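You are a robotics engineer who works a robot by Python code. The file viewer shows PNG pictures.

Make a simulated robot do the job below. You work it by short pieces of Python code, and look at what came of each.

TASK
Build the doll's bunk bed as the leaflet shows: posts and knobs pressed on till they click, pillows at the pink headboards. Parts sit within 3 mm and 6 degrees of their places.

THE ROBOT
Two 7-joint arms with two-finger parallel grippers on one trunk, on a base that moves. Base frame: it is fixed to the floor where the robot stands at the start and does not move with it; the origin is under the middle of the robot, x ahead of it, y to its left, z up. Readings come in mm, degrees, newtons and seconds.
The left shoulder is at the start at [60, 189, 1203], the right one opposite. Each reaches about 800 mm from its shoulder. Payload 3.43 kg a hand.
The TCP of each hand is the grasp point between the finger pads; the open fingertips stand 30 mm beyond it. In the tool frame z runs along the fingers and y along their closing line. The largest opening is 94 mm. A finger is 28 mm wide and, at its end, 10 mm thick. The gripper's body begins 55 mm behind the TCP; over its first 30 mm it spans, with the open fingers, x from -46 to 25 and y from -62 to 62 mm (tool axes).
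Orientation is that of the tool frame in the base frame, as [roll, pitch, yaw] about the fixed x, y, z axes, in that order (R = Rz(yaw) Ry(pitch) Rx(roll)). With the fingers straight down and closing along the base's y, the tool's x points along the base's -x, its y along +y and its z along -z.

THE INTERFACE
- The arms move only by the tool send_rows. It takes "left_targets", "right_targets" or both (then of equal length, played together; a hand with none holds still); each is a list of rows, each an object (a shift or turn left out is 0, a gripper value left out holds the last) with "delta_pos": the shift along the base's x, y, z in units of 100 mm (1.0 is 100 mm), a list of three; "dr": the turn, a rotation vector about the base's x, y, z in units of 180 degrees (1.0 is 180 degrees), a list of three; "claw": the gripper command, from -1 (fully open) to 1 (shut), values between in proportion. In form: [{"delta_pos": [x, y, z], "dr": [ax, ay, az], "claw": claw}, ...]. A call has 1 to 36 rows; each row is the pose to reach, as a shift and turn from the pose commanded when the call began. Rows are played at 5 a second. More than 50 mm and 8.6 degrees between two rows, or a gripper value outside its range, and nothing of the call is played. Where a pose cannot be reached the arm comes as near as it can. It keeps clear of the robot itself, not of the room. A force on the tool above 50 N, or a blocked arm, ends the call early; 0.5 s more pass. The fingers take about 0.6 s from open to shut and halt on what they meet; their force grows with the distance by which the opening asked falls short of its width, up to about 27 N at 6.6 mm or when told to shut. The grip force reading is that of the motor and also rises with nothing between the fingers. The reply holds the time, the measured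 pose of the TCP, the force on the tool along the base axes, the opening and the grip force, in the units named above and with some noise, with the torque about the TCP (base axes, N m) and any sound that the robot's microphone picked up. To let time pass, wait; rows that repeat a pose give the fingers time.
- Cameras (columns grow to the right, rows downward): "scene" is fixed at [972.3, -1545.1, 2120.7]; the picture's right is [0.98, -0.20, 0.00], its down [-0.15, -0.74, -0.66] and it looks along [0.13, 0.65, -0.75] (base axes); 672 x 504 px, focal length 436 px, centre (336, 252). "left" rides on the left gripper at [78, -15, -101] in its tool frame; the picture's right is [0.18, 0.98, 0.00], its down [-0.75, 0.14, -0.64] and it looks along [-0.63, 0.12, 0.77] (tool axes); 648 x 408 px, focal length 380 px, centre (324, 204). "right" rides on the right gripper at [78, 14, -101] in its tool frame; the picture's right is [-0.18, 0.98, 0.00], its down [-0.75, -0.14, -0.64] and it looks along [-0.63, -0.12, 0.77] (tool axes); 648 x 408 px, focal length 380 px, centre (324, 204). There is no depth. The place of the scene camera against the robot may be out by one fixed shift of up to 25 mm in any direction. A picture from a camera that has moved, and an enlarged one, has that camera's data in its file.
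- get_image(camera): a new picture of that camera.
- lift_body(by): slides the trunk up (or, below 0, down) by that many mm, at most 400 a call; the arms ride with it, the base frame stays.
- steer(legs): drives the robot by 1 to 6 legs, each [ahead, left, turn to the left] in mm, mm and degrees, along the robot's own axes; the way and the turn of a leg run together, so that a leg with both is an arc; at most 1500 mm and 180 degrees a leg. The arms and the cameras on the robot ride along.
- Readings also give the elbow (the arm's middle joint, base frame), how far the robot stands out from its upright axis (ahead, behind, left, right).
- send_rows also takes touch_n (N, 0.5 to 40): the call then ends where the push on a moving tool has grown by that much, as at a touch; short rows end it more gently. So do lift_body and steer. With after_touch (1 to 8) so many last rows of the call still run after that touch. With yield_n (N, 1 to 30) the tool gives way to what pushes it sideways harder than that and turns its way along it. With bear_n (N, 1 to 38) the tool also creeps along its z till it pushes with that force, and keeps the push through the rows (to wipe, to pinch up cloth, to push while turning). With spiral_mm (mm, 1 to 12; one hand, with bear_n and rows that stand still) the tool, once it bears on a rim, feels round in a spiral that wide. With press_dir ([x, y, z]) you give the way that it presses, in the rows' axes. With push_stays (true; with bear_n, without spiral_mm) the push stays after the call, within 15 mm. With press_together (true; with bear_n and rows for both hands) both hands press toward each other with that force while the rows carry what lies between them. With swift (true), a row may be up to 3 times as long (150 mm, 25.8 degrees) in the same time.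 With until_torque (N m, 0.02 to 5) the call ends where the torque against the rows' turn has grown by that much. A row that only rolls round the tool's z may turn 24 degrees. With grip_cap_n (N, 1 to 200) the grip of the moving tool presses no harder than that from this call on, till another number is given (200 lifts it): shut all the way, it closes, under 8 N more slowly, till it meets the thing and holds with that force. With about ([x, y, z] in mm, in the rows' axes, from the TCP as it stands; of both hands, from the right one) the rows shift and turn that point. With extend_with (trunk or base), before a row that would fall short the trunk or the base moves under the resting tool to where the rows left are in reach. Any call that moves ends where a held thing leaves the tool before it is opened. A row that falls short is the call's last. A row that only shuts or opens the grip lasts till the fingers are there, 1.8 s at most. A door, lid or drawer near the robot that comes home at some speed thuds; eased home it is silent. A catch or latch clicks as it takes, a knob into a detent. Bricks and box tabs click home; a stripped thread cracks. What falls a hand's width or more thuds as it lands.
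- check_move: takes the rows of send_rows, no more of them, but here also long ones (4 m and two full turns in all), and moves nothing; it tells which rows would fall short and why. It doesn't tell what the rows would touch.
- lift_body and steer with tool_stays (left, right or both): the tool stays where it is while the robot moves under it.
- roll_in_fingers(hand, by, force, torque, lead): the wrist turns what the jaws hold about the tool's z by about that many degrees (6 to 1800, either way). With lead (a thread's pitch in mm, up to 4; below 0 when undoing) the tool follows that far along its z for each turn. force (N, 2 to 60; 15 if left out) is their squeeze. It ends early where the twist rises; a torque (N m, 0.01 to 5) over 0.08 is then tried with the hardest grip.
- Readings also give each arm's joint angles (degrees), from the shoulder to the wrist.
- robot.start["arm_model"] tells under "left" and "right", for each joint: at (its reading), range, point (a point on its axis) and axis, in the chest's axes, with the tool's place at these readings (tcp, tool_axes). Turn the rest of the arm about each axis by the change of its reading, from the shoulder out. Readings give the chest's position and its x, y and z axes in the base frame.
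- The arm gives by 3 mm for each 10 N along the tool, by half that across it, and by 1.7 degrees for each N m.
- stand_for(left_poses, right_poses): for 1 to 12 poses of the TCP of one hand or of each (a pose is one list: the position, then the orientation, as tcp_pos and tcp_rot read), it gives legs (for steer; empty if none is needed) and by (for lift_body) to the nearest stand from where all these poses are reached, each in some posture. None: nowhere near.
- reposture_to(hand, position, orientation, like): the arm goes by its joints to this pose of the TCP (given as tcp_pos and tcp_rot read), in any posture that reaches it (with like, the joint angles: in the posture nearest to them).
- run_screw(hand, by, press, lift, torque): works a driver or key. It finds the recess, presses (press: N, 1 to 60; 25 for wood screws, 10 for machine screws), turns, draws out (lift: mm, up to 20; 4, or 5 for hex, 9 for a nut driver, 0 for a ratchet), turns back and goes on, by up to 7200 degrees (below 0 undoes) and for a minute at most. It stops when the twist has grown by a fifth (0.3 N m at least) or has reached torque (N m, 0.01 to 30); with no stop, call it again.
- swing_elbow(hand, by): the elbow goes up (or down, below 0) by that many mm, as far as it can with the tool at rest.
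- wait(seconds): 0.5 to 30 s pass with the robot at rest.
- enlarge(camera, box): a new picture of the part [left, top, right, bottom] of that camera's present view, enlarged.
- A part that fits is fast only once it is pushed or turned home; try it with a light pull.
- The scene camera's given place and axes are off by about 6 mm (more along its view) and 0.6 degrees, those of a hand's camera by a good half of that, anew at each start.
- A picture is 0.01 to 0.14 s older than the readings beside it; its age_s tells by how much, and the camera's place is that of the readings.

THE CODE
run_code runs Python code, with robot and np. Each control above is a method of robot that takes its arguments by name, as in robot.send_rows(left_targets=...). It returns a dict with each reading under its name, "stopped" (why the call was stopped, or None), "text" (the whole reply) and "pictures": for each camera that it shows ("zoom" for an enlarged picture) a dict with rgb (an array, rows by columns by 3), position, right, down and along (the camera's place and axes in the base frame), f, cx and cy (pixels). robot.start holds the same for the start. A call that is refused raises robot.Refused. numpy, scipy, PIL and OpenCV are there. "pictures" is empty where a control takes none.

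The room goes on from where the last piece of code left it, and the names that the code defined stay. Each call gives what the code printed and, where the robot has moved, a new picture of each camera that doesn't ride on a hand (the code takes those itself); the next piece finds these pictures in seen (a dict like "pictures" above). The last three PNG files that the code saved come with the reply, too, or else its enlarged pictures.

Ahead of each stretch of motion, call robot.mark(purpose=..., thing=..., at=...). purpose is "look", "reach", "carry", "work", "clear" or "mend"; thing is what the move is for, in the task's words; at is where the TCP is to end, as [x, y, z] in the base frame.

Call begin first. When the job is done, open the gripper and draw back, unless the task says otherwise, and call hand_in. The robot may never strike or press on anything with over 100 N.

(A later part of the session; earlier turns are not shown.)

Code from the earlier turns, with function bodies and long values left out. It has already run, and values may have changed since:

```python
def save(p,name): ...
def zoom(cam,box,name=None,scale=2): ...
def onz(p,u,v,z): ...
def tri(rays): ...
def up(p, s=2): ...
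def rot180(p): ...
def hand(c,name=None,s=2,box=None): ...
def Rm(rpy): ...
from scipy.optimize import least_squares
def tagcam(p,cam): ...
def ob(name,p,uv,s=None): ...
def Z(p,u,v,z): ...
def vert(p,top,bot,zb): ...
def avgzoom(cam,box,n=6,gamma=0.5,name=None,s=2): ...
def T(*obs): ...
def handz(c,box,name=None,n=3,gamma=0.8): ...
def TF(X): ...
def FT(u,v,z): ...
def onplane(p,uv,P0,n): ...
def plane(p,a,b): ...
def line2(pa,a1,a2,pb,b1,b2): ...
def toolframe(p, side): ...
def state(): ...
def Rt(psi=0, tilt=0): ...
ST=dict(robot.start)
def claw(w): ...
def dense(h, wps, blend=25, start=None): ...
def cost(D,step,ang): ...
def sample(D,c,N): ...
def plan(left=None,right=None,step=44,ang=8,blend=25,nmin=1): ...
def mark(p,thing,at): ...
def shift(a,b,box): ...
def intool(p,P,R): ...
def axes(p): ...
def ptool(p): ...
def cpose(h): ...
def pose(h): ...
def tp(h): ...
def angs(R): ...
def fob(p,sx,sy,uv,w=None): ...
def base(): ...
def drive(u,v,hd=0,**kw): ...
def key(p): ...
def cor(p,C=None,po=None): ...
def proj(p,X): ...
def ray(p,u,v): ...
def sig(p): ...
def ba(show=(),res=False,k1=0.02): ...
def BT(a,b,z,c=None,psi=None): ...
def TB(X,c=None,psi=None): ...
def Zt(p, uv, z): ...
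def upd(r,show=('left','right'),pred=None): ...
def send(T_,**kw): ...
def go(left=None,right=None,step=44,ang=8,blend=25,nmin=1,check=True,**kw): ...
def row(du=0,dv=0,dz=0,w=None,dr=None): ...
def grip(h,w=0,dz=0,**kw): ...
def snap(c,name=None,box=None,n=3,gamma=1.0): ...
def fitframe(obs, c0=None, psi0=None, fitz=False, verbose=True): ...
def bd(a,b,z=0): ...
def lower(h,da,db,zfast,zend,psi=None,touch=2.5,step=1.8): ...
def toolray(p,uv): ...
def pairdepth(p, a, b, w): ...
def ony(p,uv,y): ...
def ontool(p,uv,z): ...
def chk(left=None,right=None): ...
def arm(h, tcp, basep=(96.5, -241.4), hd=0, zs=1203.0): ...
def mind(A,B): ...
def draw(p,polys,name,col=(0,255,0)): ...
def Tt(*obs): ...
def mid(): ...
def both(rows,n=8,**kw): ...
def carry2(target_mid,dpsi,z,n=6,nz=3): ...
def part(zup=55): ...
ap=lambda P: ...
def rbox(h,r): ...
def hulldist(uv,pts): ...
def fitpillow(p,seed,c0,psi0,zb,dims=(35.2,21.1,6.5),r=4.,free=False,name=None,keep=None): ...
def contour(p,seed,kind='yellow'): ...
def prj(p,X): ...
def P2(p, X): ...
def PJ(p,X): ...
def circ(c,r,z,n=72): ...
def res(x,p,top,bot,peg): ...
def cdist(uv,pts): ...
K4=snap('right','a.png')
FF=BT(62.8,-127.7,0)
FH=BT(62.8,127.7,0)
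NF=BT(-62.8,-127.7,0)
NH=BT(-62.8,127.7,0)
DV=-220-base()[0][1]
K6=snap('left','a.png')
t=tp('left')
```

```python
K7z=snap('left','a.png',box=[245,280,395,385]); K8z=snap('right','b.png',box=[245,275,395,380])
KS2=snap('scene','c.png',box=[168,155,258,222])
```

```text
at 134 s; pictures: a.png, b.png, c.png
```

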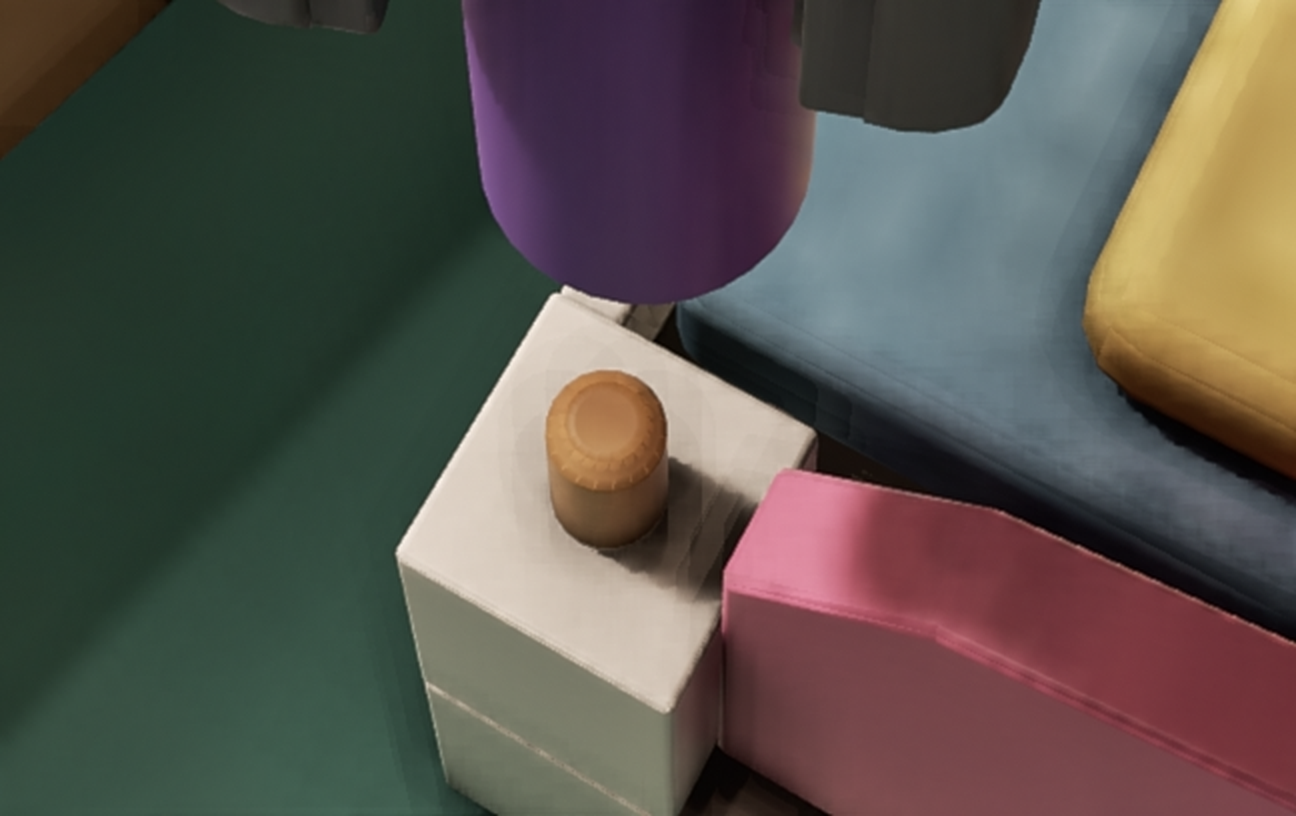

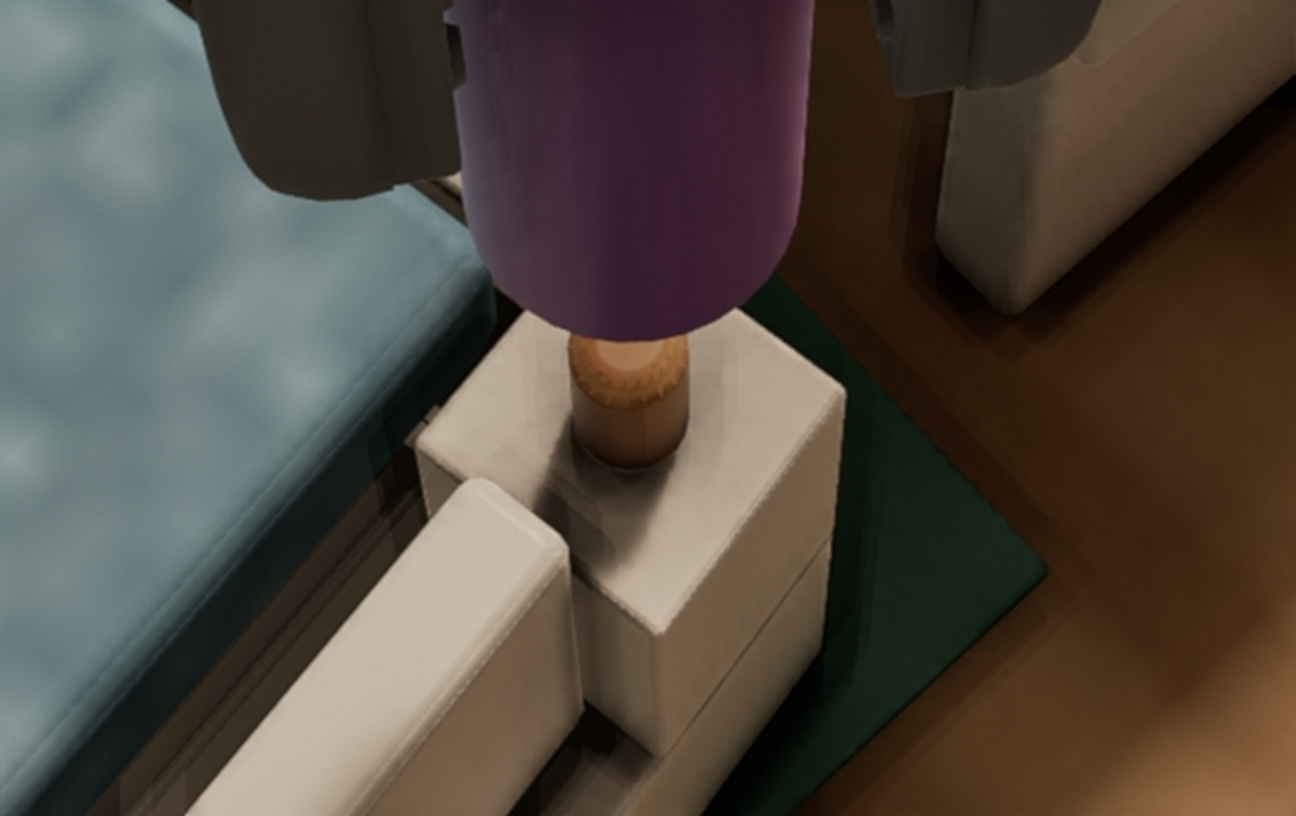

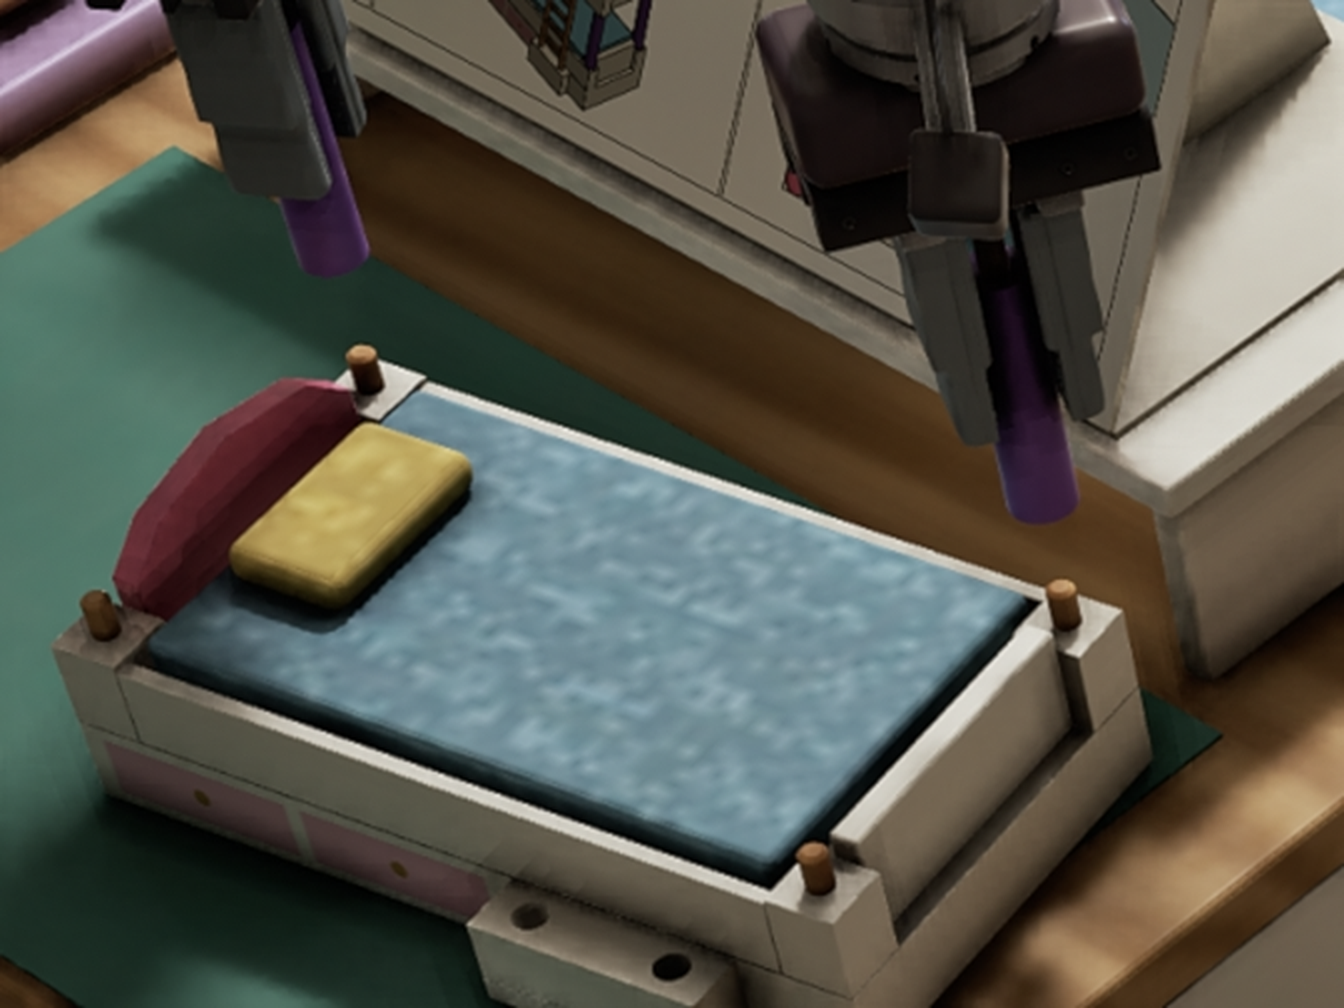

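```python
def fitcirc(p,uvs,z,r=None):
    P_=np.array([Zt(p,uv,z)[:2] for uv in uvs])
    if r is None:
        s=least_squares(lambda x:np.linalg.norm(P_-x[:2],axis=1)-x[2],list(P_.mean(0))+[5]); return s.x
    c0=P_.mean(0); cam=TF(np.array(p['position']))[:2]; d=c0-cam; c0=c0+d/np.linalg.norm(d)*r*.6
    s=least_squares(lambda x:np.linalg.norm(P_-x,axis=1)-r,c0); return np.r_[s.x,np.abs(s.fun).max()]
zl=tp('left')[2]-65.8; zr=tp('right')[2]-65.9
fl=fitcirc(K7z,[(484,190),(510,242),(560,285),(645,304),(720,288),(770,255),(806,198)],zl,10.3)
fr=fitcirc(K8z,[(466,222),(490,273),(540,318),(635,341),(720,318),(770,278),(797,222)],zr,10.3)
print('foot L',fl,fitcirc(K7z,[(484,190),(510,242),(560,285),(645,304),(720,288),(770,255),(806,198)],zl),tp('left'))
print('foot R',fr,fitcirc(K8z,[(466,222),(490,273),(540,318),(635,341),(720,318),(770,278),(797,222)],zr),tp('right'))
cl=np.array([Zt(K7z,uv,820.5) for uv in [(554,292),(817,432),(670,714),(396,554)]]); print(cl,cl.mean(0),Zt(K7z,(604,419),834.5),Zt(K7z,(604,419),833.5))
cr=np.array([Zt(K8z,uv,820.5) for uv in [(416,442),(847,392),(660,636)]]); print(cr,(cr[0]+cr[1])/2)
print(fitcirc(K8z,[(573,420),(590,455),(630,470),(670,455),(688,420)],820.5,4.45),fitcirc(K7z,[(551,500),(570,535),(608,548),(650,533),(668,497)],820.5,4.45))
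print(FH,FF)
```

```text
foot L [ 555.2 -335.7    0.1] [ 555.3 -335.9   10.4] [ 555.2 -335.7  941.6]
foot R [ 603.5 -589.     0.1] [ 603.6 -588.9   10.4] [ 603.  -590.9  940.1]
[[ 570.6 -341.7  820.5]
 [ 547.7 -346.5  820.5]
 [ 542.8 -323.4  820.5]
 [ 565.9 -318.8  820.5]] [ 556.8 -332.6  820.5] [ 557.  -332.7  834.5] [ 557.3 -333.   833.5]
[[ 593.4 -574.   820.5]
 [ 620.9 -592.5  820.5]
 [ 598.2 -597.1  820.5]] [ 607.2 -583.2  820.5]
[ 607.3 -582.9    0. ] [ 556.9 -332.8    0.1]
[ 556.9 -332.3    0. ] [ 607.8 -582.6    0. ]
at 134 s; pictures: none, as the robot has not moved
```

```python
mark('carry','posts',(556.9,-332.7,905.5))
dl=905.5-tp('left')[2]; dr_=905.5-tp('right')[2]
send({'left_targets':[row(1.7,3.0,dl*.3),row(1.7,3.0,dl*.7),row(1.7,3.0,dl)],
      'right_targets':[row(3.8,6.0,dr_*.3),row(3.8,6.0,dr_*.7),row(3.8,6.0,dr_)]})
K9=snap('left','a.png',box=[245,265,395,370]); K10=snap('right','b.png',box=[245,265,395,370])
```

```text
t=136.0 stopped= 
left: T[ 556.7 -332.5  906. ] (meas[-0.1  0.2  0.4]) ang[0.05, 0.05, -60.05] w20.1 g27.1 F[ 0.5 -0.  -0.4] M[0.01, -0.01, 0.01]
right: T[ 607.6 -584.6  905. ] (meas[ 0.5  0.3 -0.4]) ang[0.22, -0.16, 60.17] w19.6 g27.0 F[-0.2 -0.2  0.2] M[-0.01, -0.0, 0.01]
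at 136 s; pictures: scene, a.png, b.png
```

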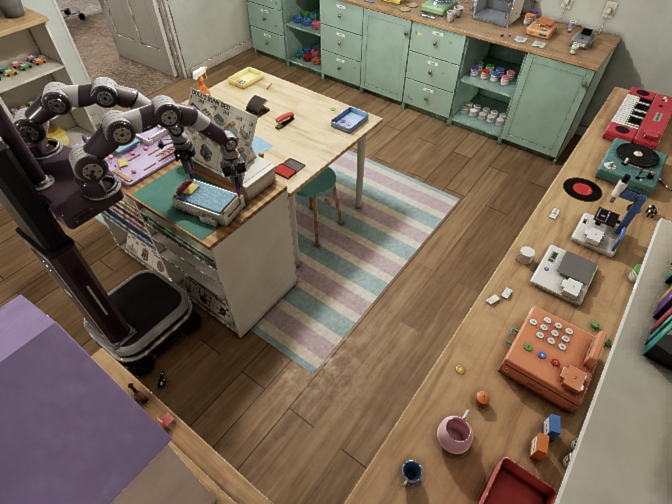

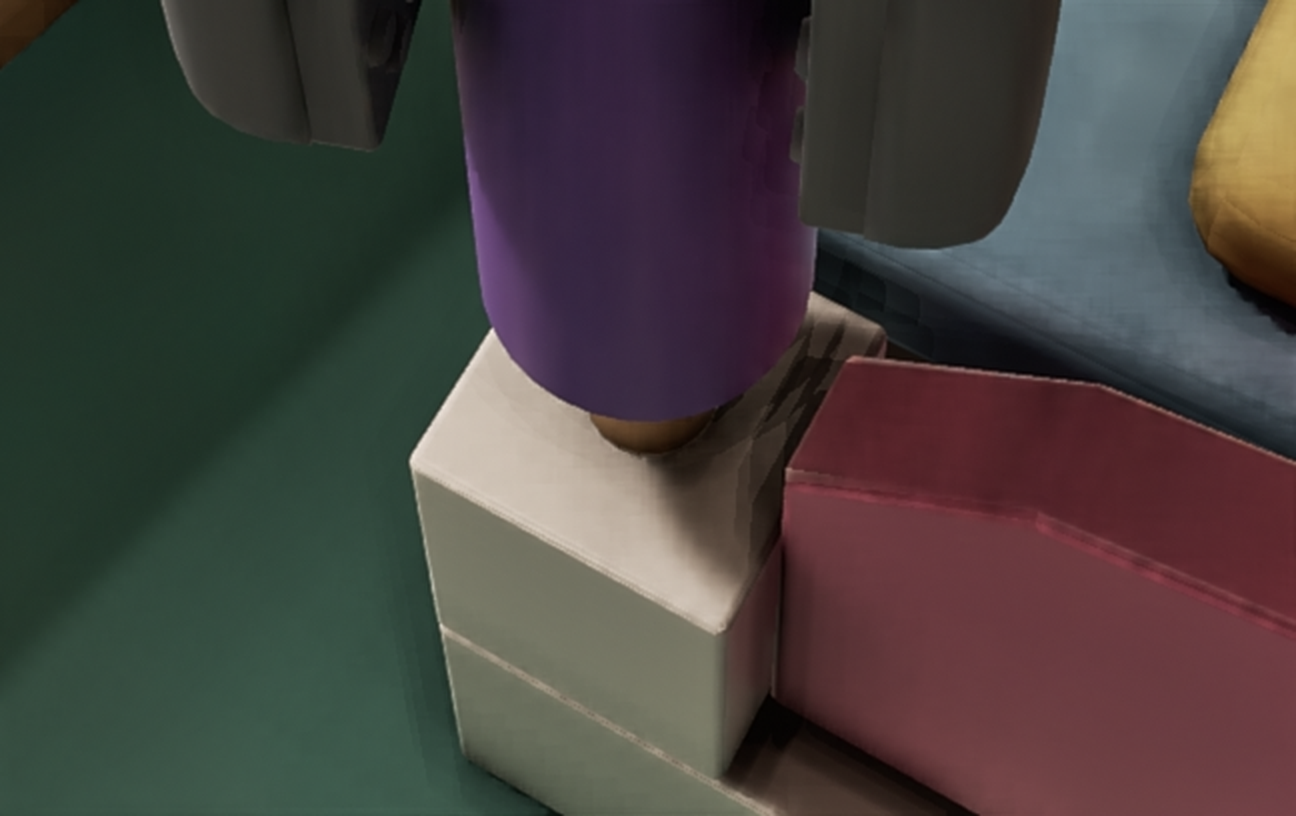

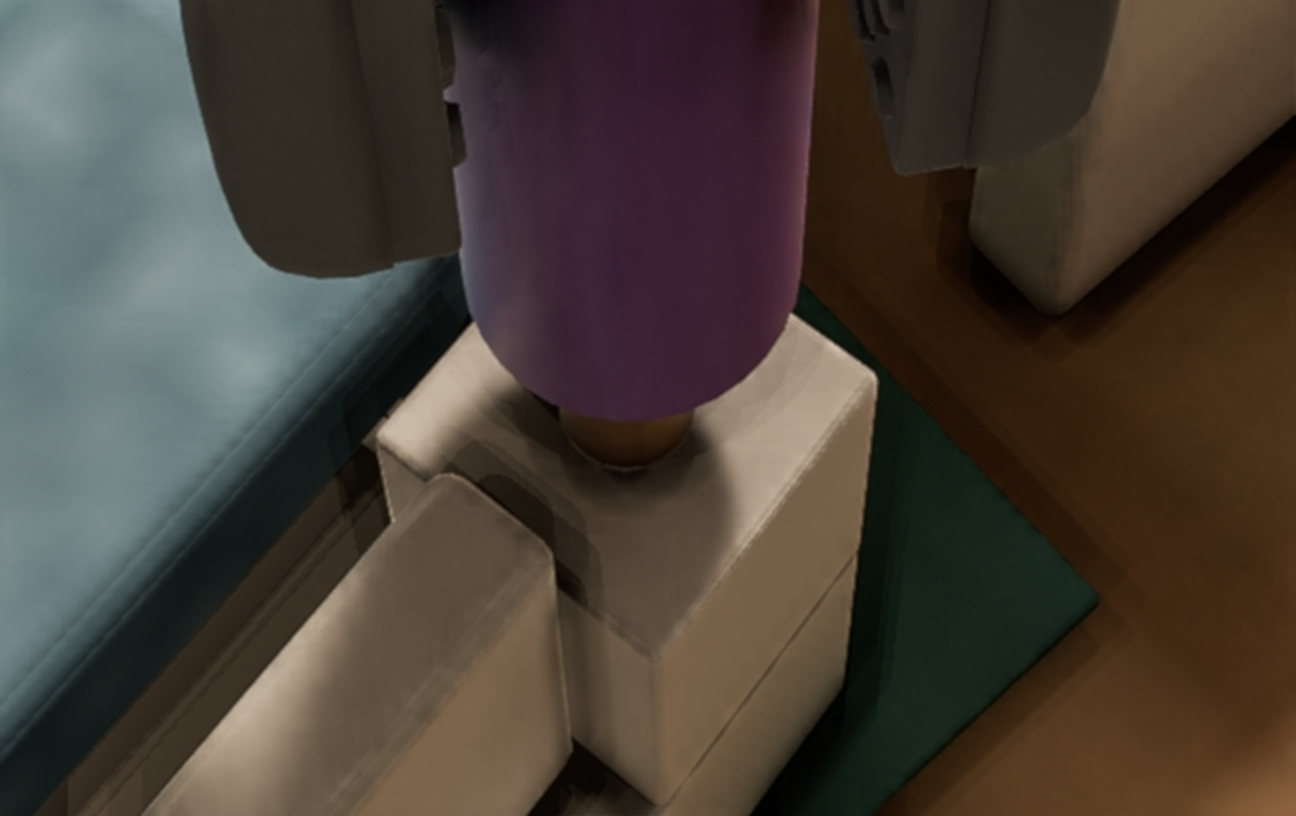

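```python
zl=tp('left')[2]-65.8; zr=tp('right')[2]-65.9
fl=fitcirc(K9,[(484,305),(510,358),(560,400),(645,420),(720,404),(770,371),(806,314)],zl,10.3)
fr=fitcirc(K10,[(466,300),(490,351),(540,396),(635,419),(720,396),(770,356),(797,300)],zr,10.3)
pl=(Zt(K9,(410,461),820.5)+Zt(K9,(886,333),820.5))/2; pr=(Zt(K10,(375,438),820.5)+Zt(K10,(879,378),820.5))/2
print(fl,pl,pl[:2]-fl[:2]); print(fr,pr,pr[:2]-fr[:2])
```

```text
[ 556.8 -332.7    0.1] [ 556.6 -332.8  820.5] [-0.2 -0.1]
[ 608.1 -582.7    0.1] [ 606.7 -583.5  820.5] [-1.4 -0.8]
at 136 s; pictures: none, as the robot has not moved
```

```python
mark('work','post',(556.7,-332.5,886.3))
rows=[row(dz=-z_) for z_ in np.arange(3,22.1,2.0)]
r=send({'left_targets':rows},touch_n=6)
print({k:v for k,v in r.items() if 'sound' in k or 'hear' in k}); print(r['text'][-500:])
```

```text
t=138.6 stopped=stopped in row 10 (left hand): the force on the tool changed by as much as was asked; the commanded pose now l {'heard': 'snap'}
left: T[ 556.5 -332.2  888.6] (meas[-0.2  0.3  0. ]) ang[0.02, 0.11, -60.09] w20.1 g26.8 F[-0.8  1.2 -1. ] M[0.03, 0.04, 0.01]
{'heard': 'snap'}
6]
left joints allow a turn about the tool's z of: [140.0, -190.0]
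trunk travel left (down, up): [-775.0, 215.0]
robot x, y, heading: [213.6, -106.5, 42.2]
stands out: [574.0, 251.0, 279.0, 447.0]
chest position: [217.8, -104.2, 1201.3]
chest axes: [[0.7404, 0.6722, -0.0021], [-0.6722, 0.7404, 0.0012], [0.0024, 0.0005, 1.0]]
heard: snap
stopped in row 10 (left hand): the force on the tool changed by as much as was asked; the commanded pose now lies on the row's line, as far along as the tool got
at 139 s; pictures: scene
```

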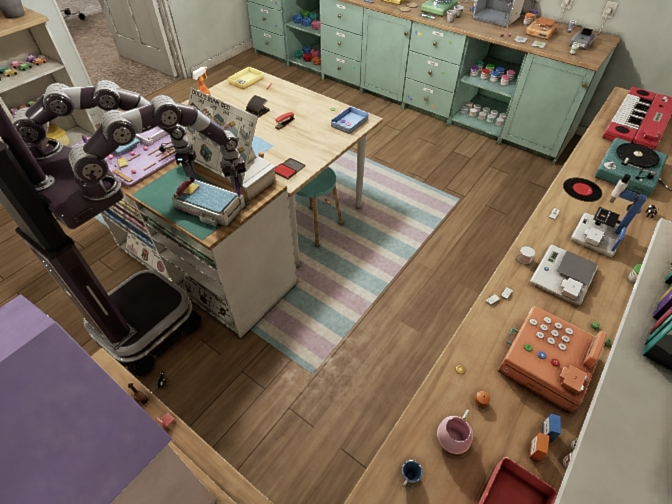

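```python
K11=snap('left','a.png',box=[245,265,395,370]); KS3=snap('scene','b.png',box=[178,168,206,189])
```

```text
at 139 s; pictures: a.png, b.png
```

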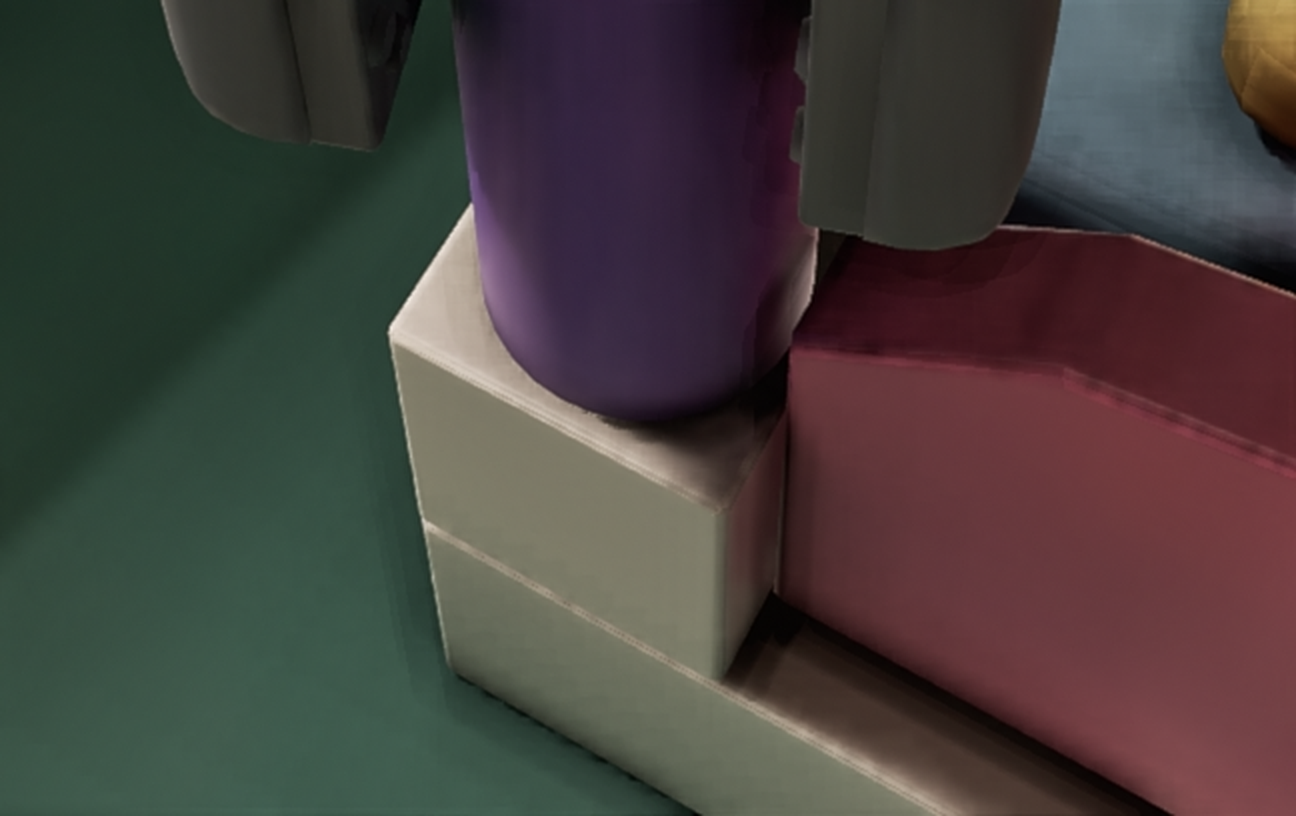

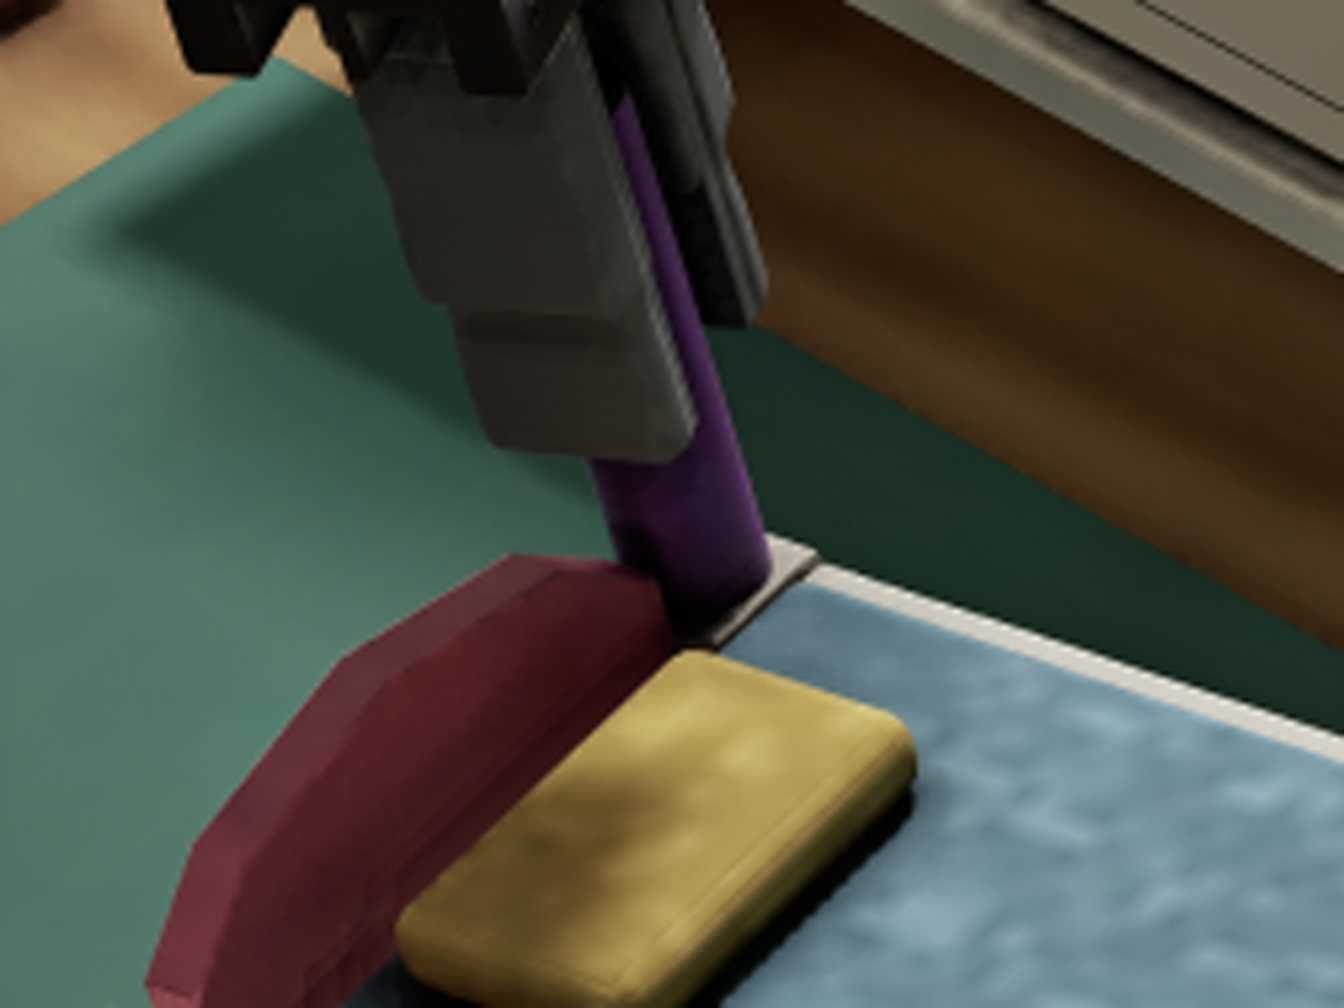

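```python
r=send({'left_targets':[row(dz=-2),row(dz=-4),row(dz=-5),row(dz=-5),row(dz=-5)]}); print(r.get('heard'))
r=send({'left_targets':[row(dz=3),row(dz=5),row(dz=6.3),row(dz=6.3),row(dz=6.3)]}); print(r.get('heard'))
```

```text
t=139.7 stopped= {'left_mean force': [-5.44, 2.7, 9.89], 'right_mean force': [0.06, 0.05, 0.02]}
left: T[ 556.4 -332.   888.4] (meas[-0.1  0.   0.1]) ang[0.03, 0.12, -60.07] w20.1 g26.7 F[-2.2  5.3  9.4] M[0.03, 0.11, 0.0]
None
t=140.8 stopped= {'left_mean force': [-1.61, 2.47, -3.52], 'right_mean force': [-0.26, -0.51, -0.07]}
left: T[ 557.2 -332.2  890.1] (meas[ 0.5 -0.  -0.1]) ang[0.22, 0.34, -59.95] w20.1 g26.5 F[ 0.3  1.9 -3.4] M[0.09, -0.02, 0.01]
None
at 141 s; pictures: scene
```

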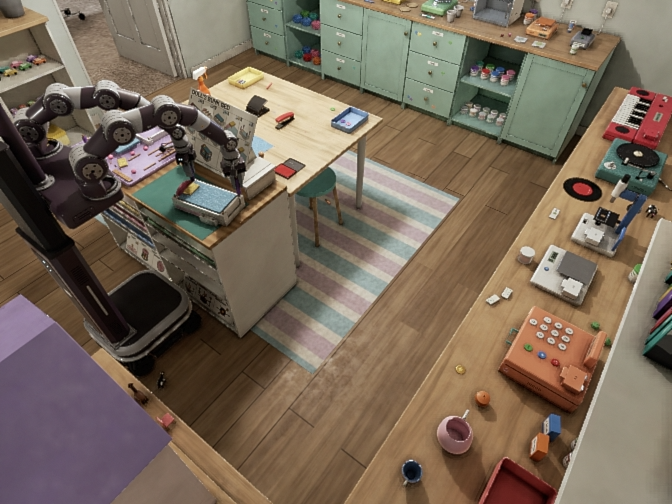

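```python
K12=snap('left','a.png',box=[245,265,395,370]); KS4=snap('scene','b.png',box=[178,168,206,189])
```

```text
at 141 s; pictures: a.png, b.png
```

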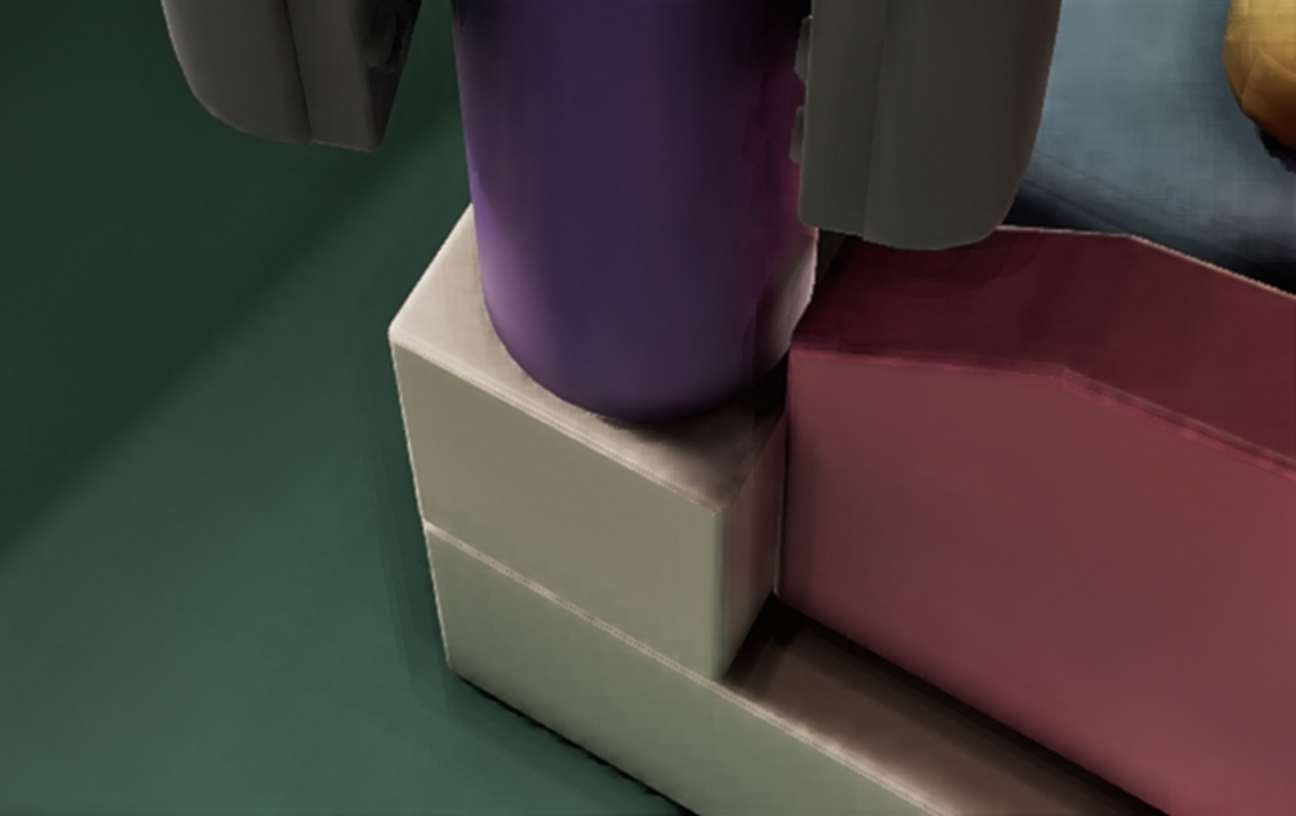

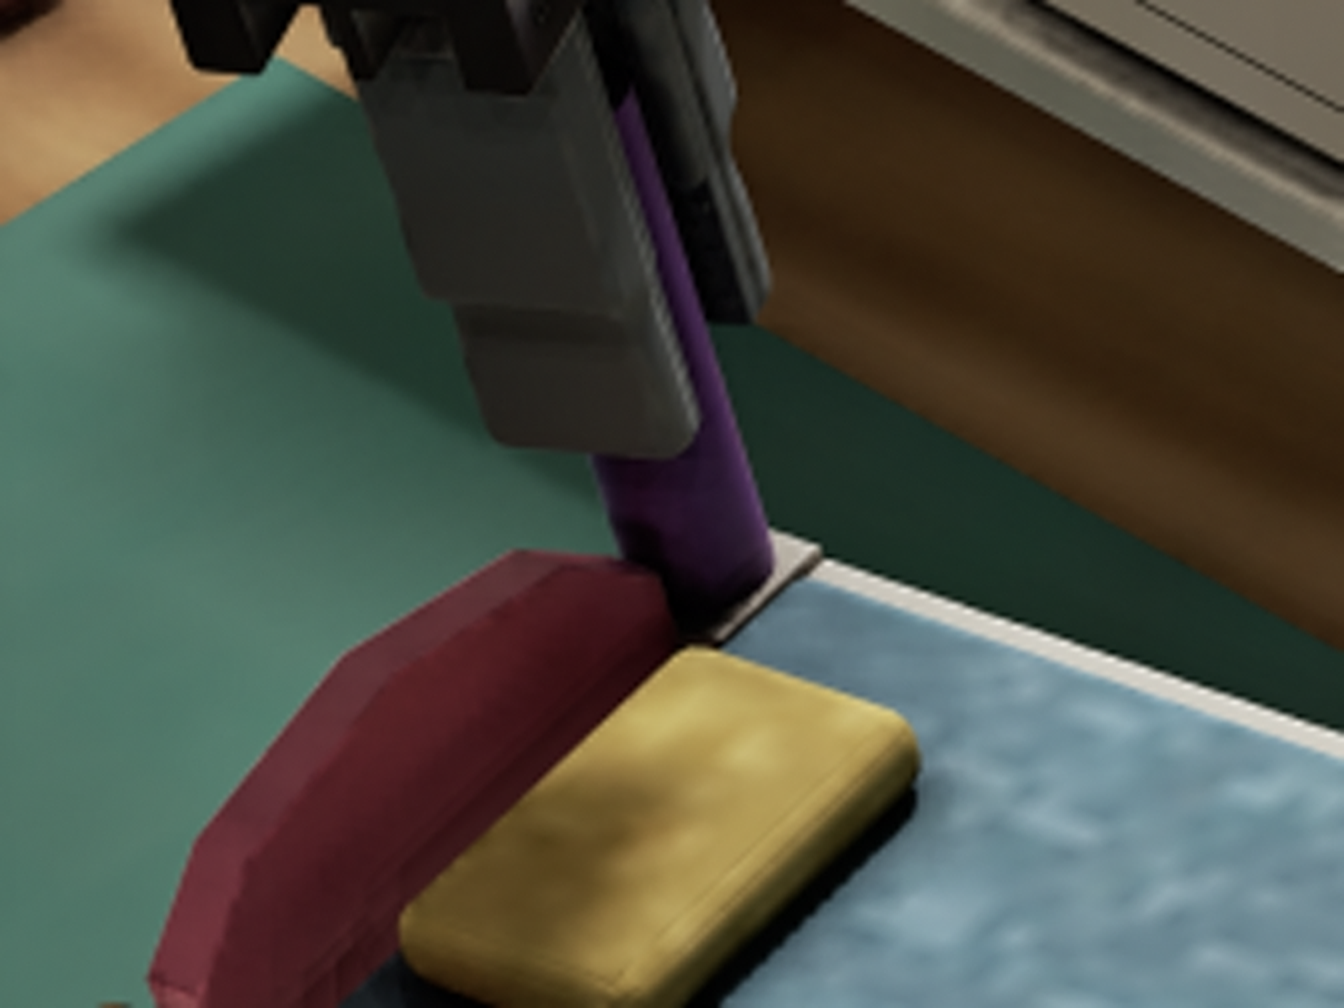

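```python
mark('clear','post',(556.5,-332,962))
send({'left_targets':[row(dz=-2.0),row(dz=-2.0,w=30),row(dz=-2.0,w=40)]})
t=tp('left')
mark('reach','post',(436.5,338.5+50-272,930))
go(left=[((t[0],t[1],965),Rt(-60),44),((t[0]-15,t[1]+70,965),Rt(-60),44),((436.5,338.5+50-272,930),Rt(-60),44)],blend=15)
K13=snap('right','a.png',box=[245,265,395,370])
```

```text
t=142.5 stopped= {'left_mean force': [-0.06, -0.13, 0.23], 'right_mean force': [0.19, -0.01, -0.48]}
left: T[ 557.4 -331.5  888.2] (meas[0.3 0.5 0. ]) ang[0.06, 0.19, -60.1] w39.9 g0.0 F[-0.2 -0.4  0. ] M[0.01, -0.02, 0.02]
t=146.5 stopped= 
left: T[437.2 114.8 928.9] (meas[ 0.  -0.1 -0. ]) ang[0.09, -0.27, -60.13] w43.8 g0.0 F[ 0.3  0.1 -0.2] M[0.01, -0.01, 0.01]
at 146 s; pictures: scene, a.png
```

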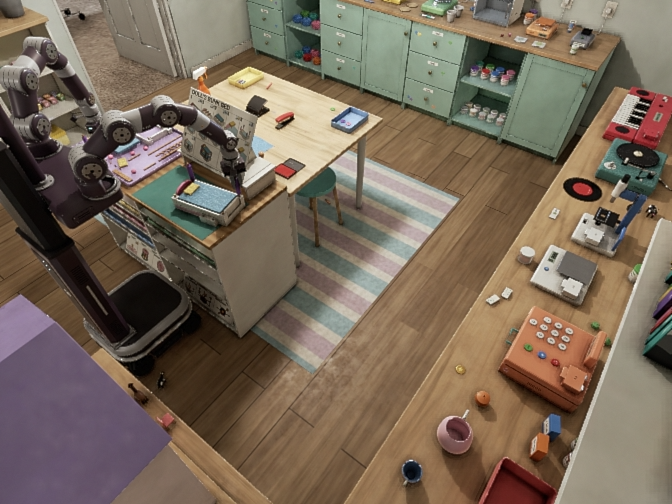

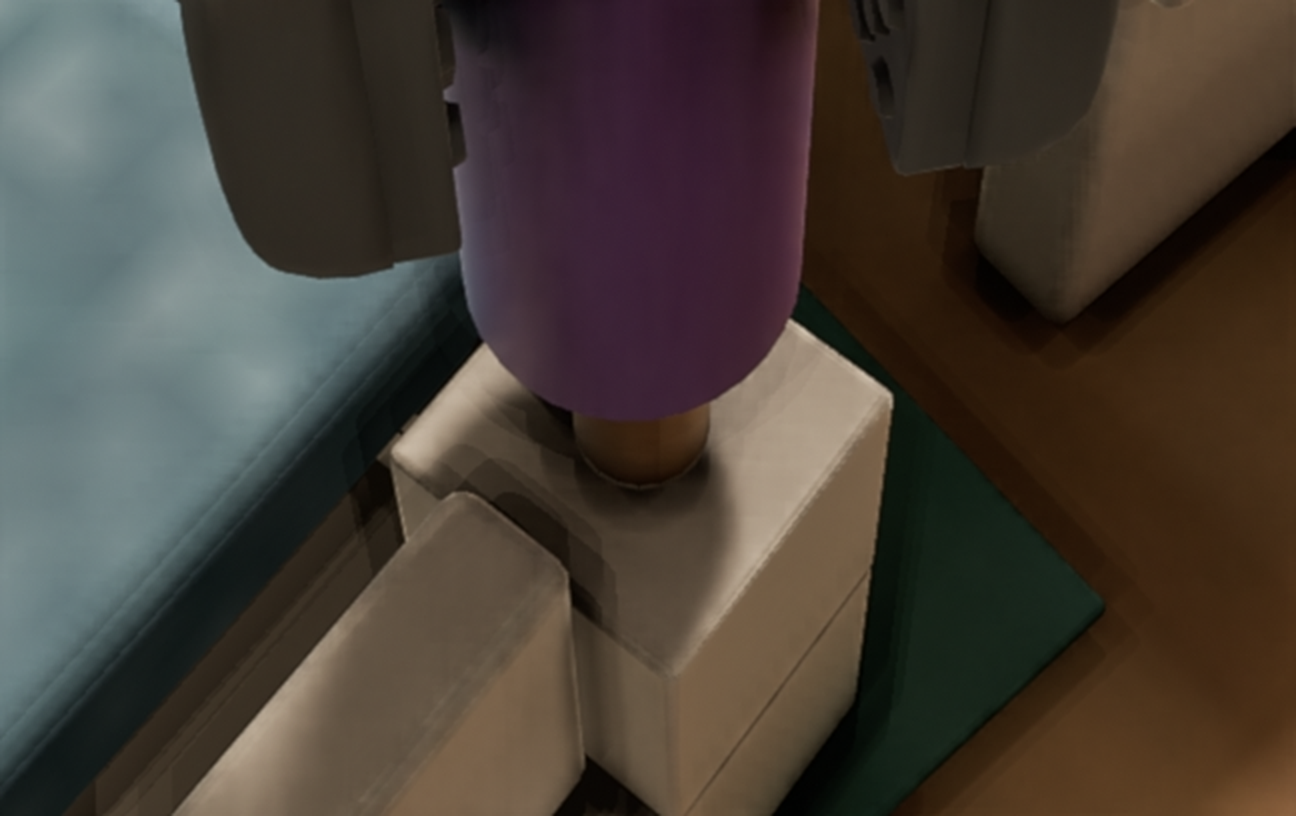

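```python
for z_ in (820.5,822.8):
    a_,b_=Zt(K11,(389,333),z_),Zt(K11,(721,514),z_); print(z_,np.linalg.norm(a_-b_))
    a_,b_=Zt(K9,(410,461),z_),Zt(K9,(721,635),z_); print('  K9',np.linalg.norm(a_-b_), (Zt(K9,(410,461),z_)+Zt(K9,(886,333),z_))/2)
zr=tp('right')[2]-65.9
fr=fitcirc(K13,[(466,300),(490,351),(540,396),(635,419),(720,396),(770,356),(797,300)],zr,10.3)
for z_ in (820.5,822.5):
    pr=(Zt(K13,(391,456),z_)+Zt(K13,(895,398),z_))/2; print(z_,fr,pr,pr[:2]-fr[:2],np.linalg.norm(Zt(K13,(391,456),z_)-Zt(K13,(895,398),z_))/2**.5)
```

```text
820.5 23.344989261102413
  K9 23.406052981939162 [ 556.6 -332.8  820.5]
822.8 23.031599909508266
  K9 23.12081212323183 [ 555.9 -332.   822.8]
820.5 [ 608.3 -580.8    0.1] [ 606.9 -583.3  820.5] [-1.4 -2.5] 23.401158241130254
822.5 [ 608.3 -580.8    0.1] [ 606.4 -584.   822.5] [-2.  -3.2] 23.148480190003248
at 146 s; pictures: none, as the robot has not moved
```

```python
mark('work','post',(605.8,-586,888.5))
rows=[row(-2.1,-3.4,-0.5),row(-2.1,-3.4,-1.5)]+[row(-2.1,-3.4,-z_) for z_ in np.arange(3.5,22.1,2.0)]
r=send({'right_targets':rows},touch_n=9); print(r.get('heard'))
K14=snap('right','a.png',box=[245,265,395,370])
```

```text
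t=149.6 stopped=stopped in row 12 (right hand): the force on the tool changed by as much as was asked; the commanded pose now  {'heard': 'snap'}
right: T[ 605.5 -586.4  888.6] (meas[-0. -0.  0.]) ang[0.09, -0.15, 60.25] w19.6 g26.9 F[-1.5  1.8  2.2] M[-0.0, -0.05, 0.01]
snap
at 150 s; pictures: scene, a.png
```

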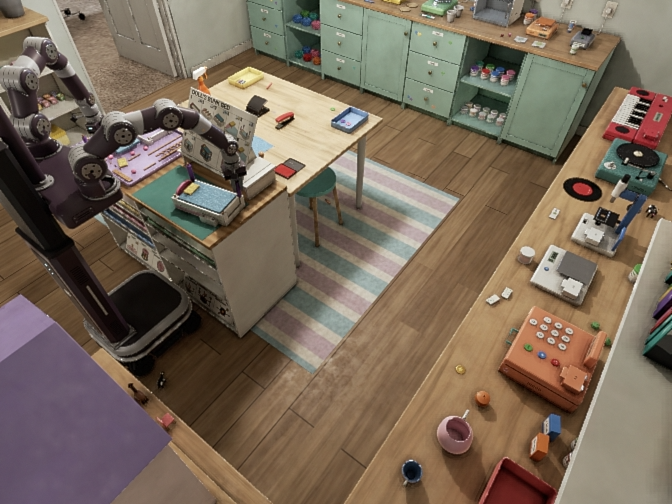

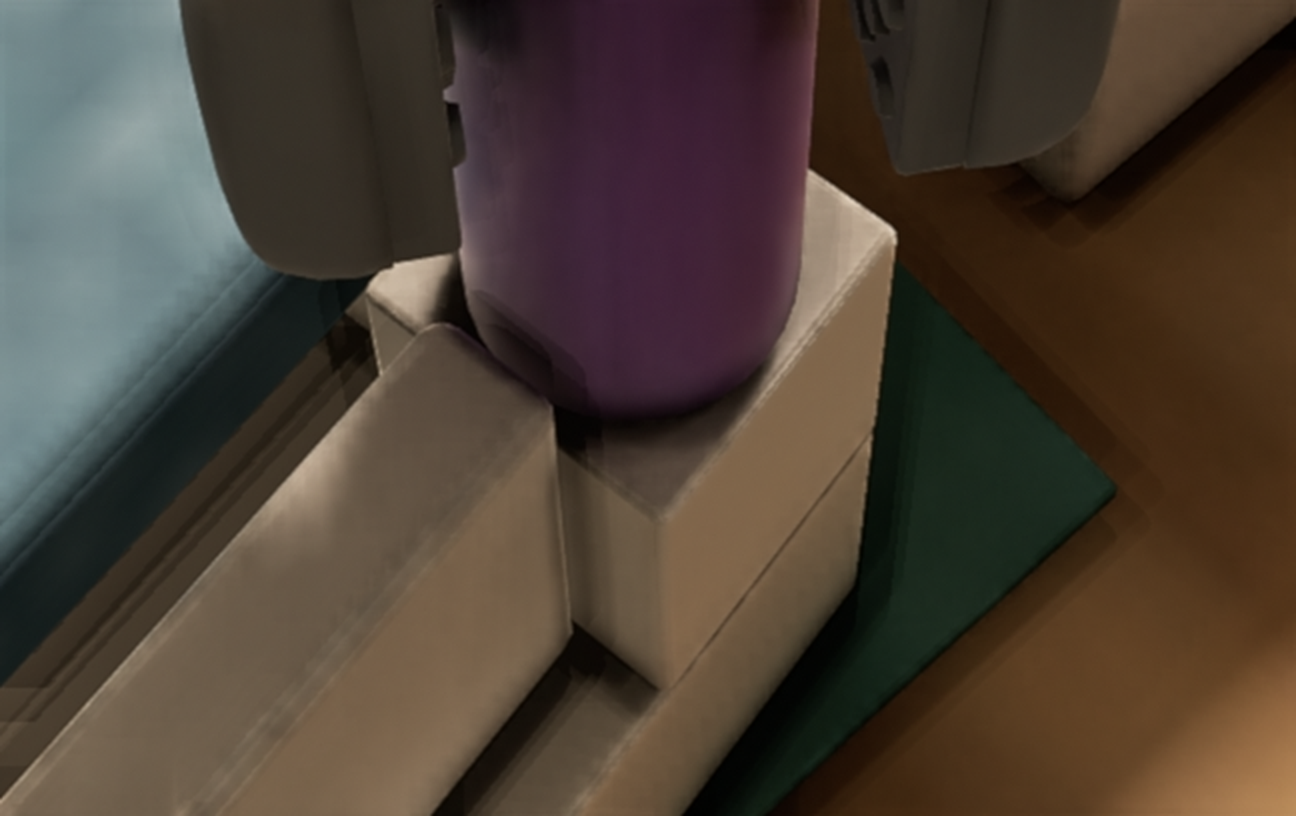

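```python
r=send({'right_targets':[row(dz=1.3),row(dz=2.3),row(dz=2.3),row(dz=2.3)]})
print(r['right_mean force'] if 'right_mean force' in r else '')
```

```text
t=150.5 stopped= {'left_mean force': [0.36, -0.47, -0.07], 'right_mean force': [0.92, 0.96, -2.48]}
right: T[ 605.4 -586.4  889. ] (meas[-0.   0.  -0.3]) ang[0.07, -0.15, 60.19] w19.6 g27.0 F[ 1.1 -0.  -2.4] M[-0.06, -0.07, -0.03]
[0.92, 0.96, -2.48]
at 151 s; pictures: scene
```

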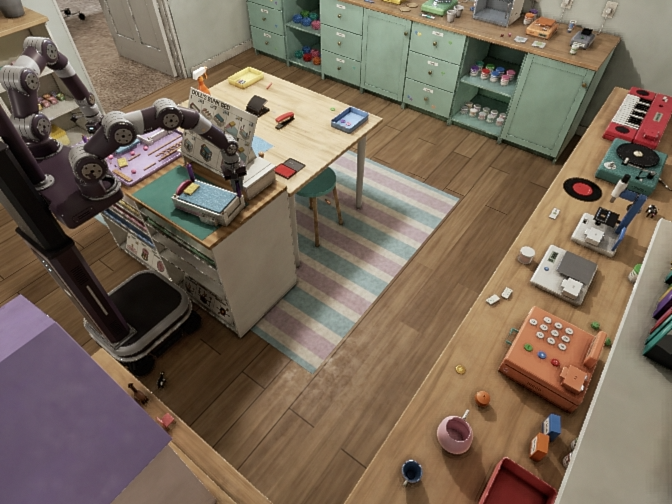

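```python
mark('clear','post',(605.5,-586,965))
send({'right_targets':[row(dz=-0.8,w=28),row(dz=-0.8,w=40)]})
t=tp('right'); DV=52-base()[0][1]
mark('reach','posts',(436,293.6,925))
go(right=[((t[0],t[1],966),Rt(60),40),((505,-230,966),Rt(60),40),((436,293.6-DV-2,922),Rt(60),40)],
   left=[((436.5,293.6+155-DV,930),Rt(-60),40)],blend=15)
if not ST['stopped']:
    drive(91,50,0)
    K15=snap('right','a.png'); KS5=snap('scene','b.png',box=[168,160,258,228])
```

```text
t=151.8 stopped= 
right: T[ 605.3 -586.3  888.7] (meas[-0.1  0.1  0.4]) ang[0.14, -0.14, 60.19] w39.8 g0.1 F[-0.8 -0.2 -0.3] M[0.01, -0.05, -0.02]
t=156.7 stopped= 
left: T[436.6 173.9 930.2] (meas[0.1 0.1 0.2]) ang[-0.14, -0.12, -59.98] w40.0 g0.1 F[ 0.4 -0.8  0.1] M[0.03, 0.0, -0.02]
right: T[436.9  16.6 922.2] (meas[ 0. -0.  0.]) ang[0.14, -0.03, 60.1] w39.8 g0.0 F[0.6 0.1 0.1] M[-0.01, 0.01, 0.02]
t=159.2 stopped= 
left: T[440.4 447.1 929.9] (meas[0. 0. 0.]) ang[-0.18, -0.03, -60.16] w40.0 g0.1 F[ 0.1  0.3 -0.1] M[-0.02, 0.02, -0.01]
right: T[439.6 290.6 922.4] (meas[0. 0. 0.]) ang[0.15, 0.18, 59.92] w39.8 g0.1 F[ 0.4 -0.9 -0.1] M[0.0, -0.01, 0.0]
base (array([93.2, 55.2]), np.float64(-0.2344285264994431)) [32.6, 94.1, 42.2]
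at 159 s; pictures: scene, a.png, b.png
```

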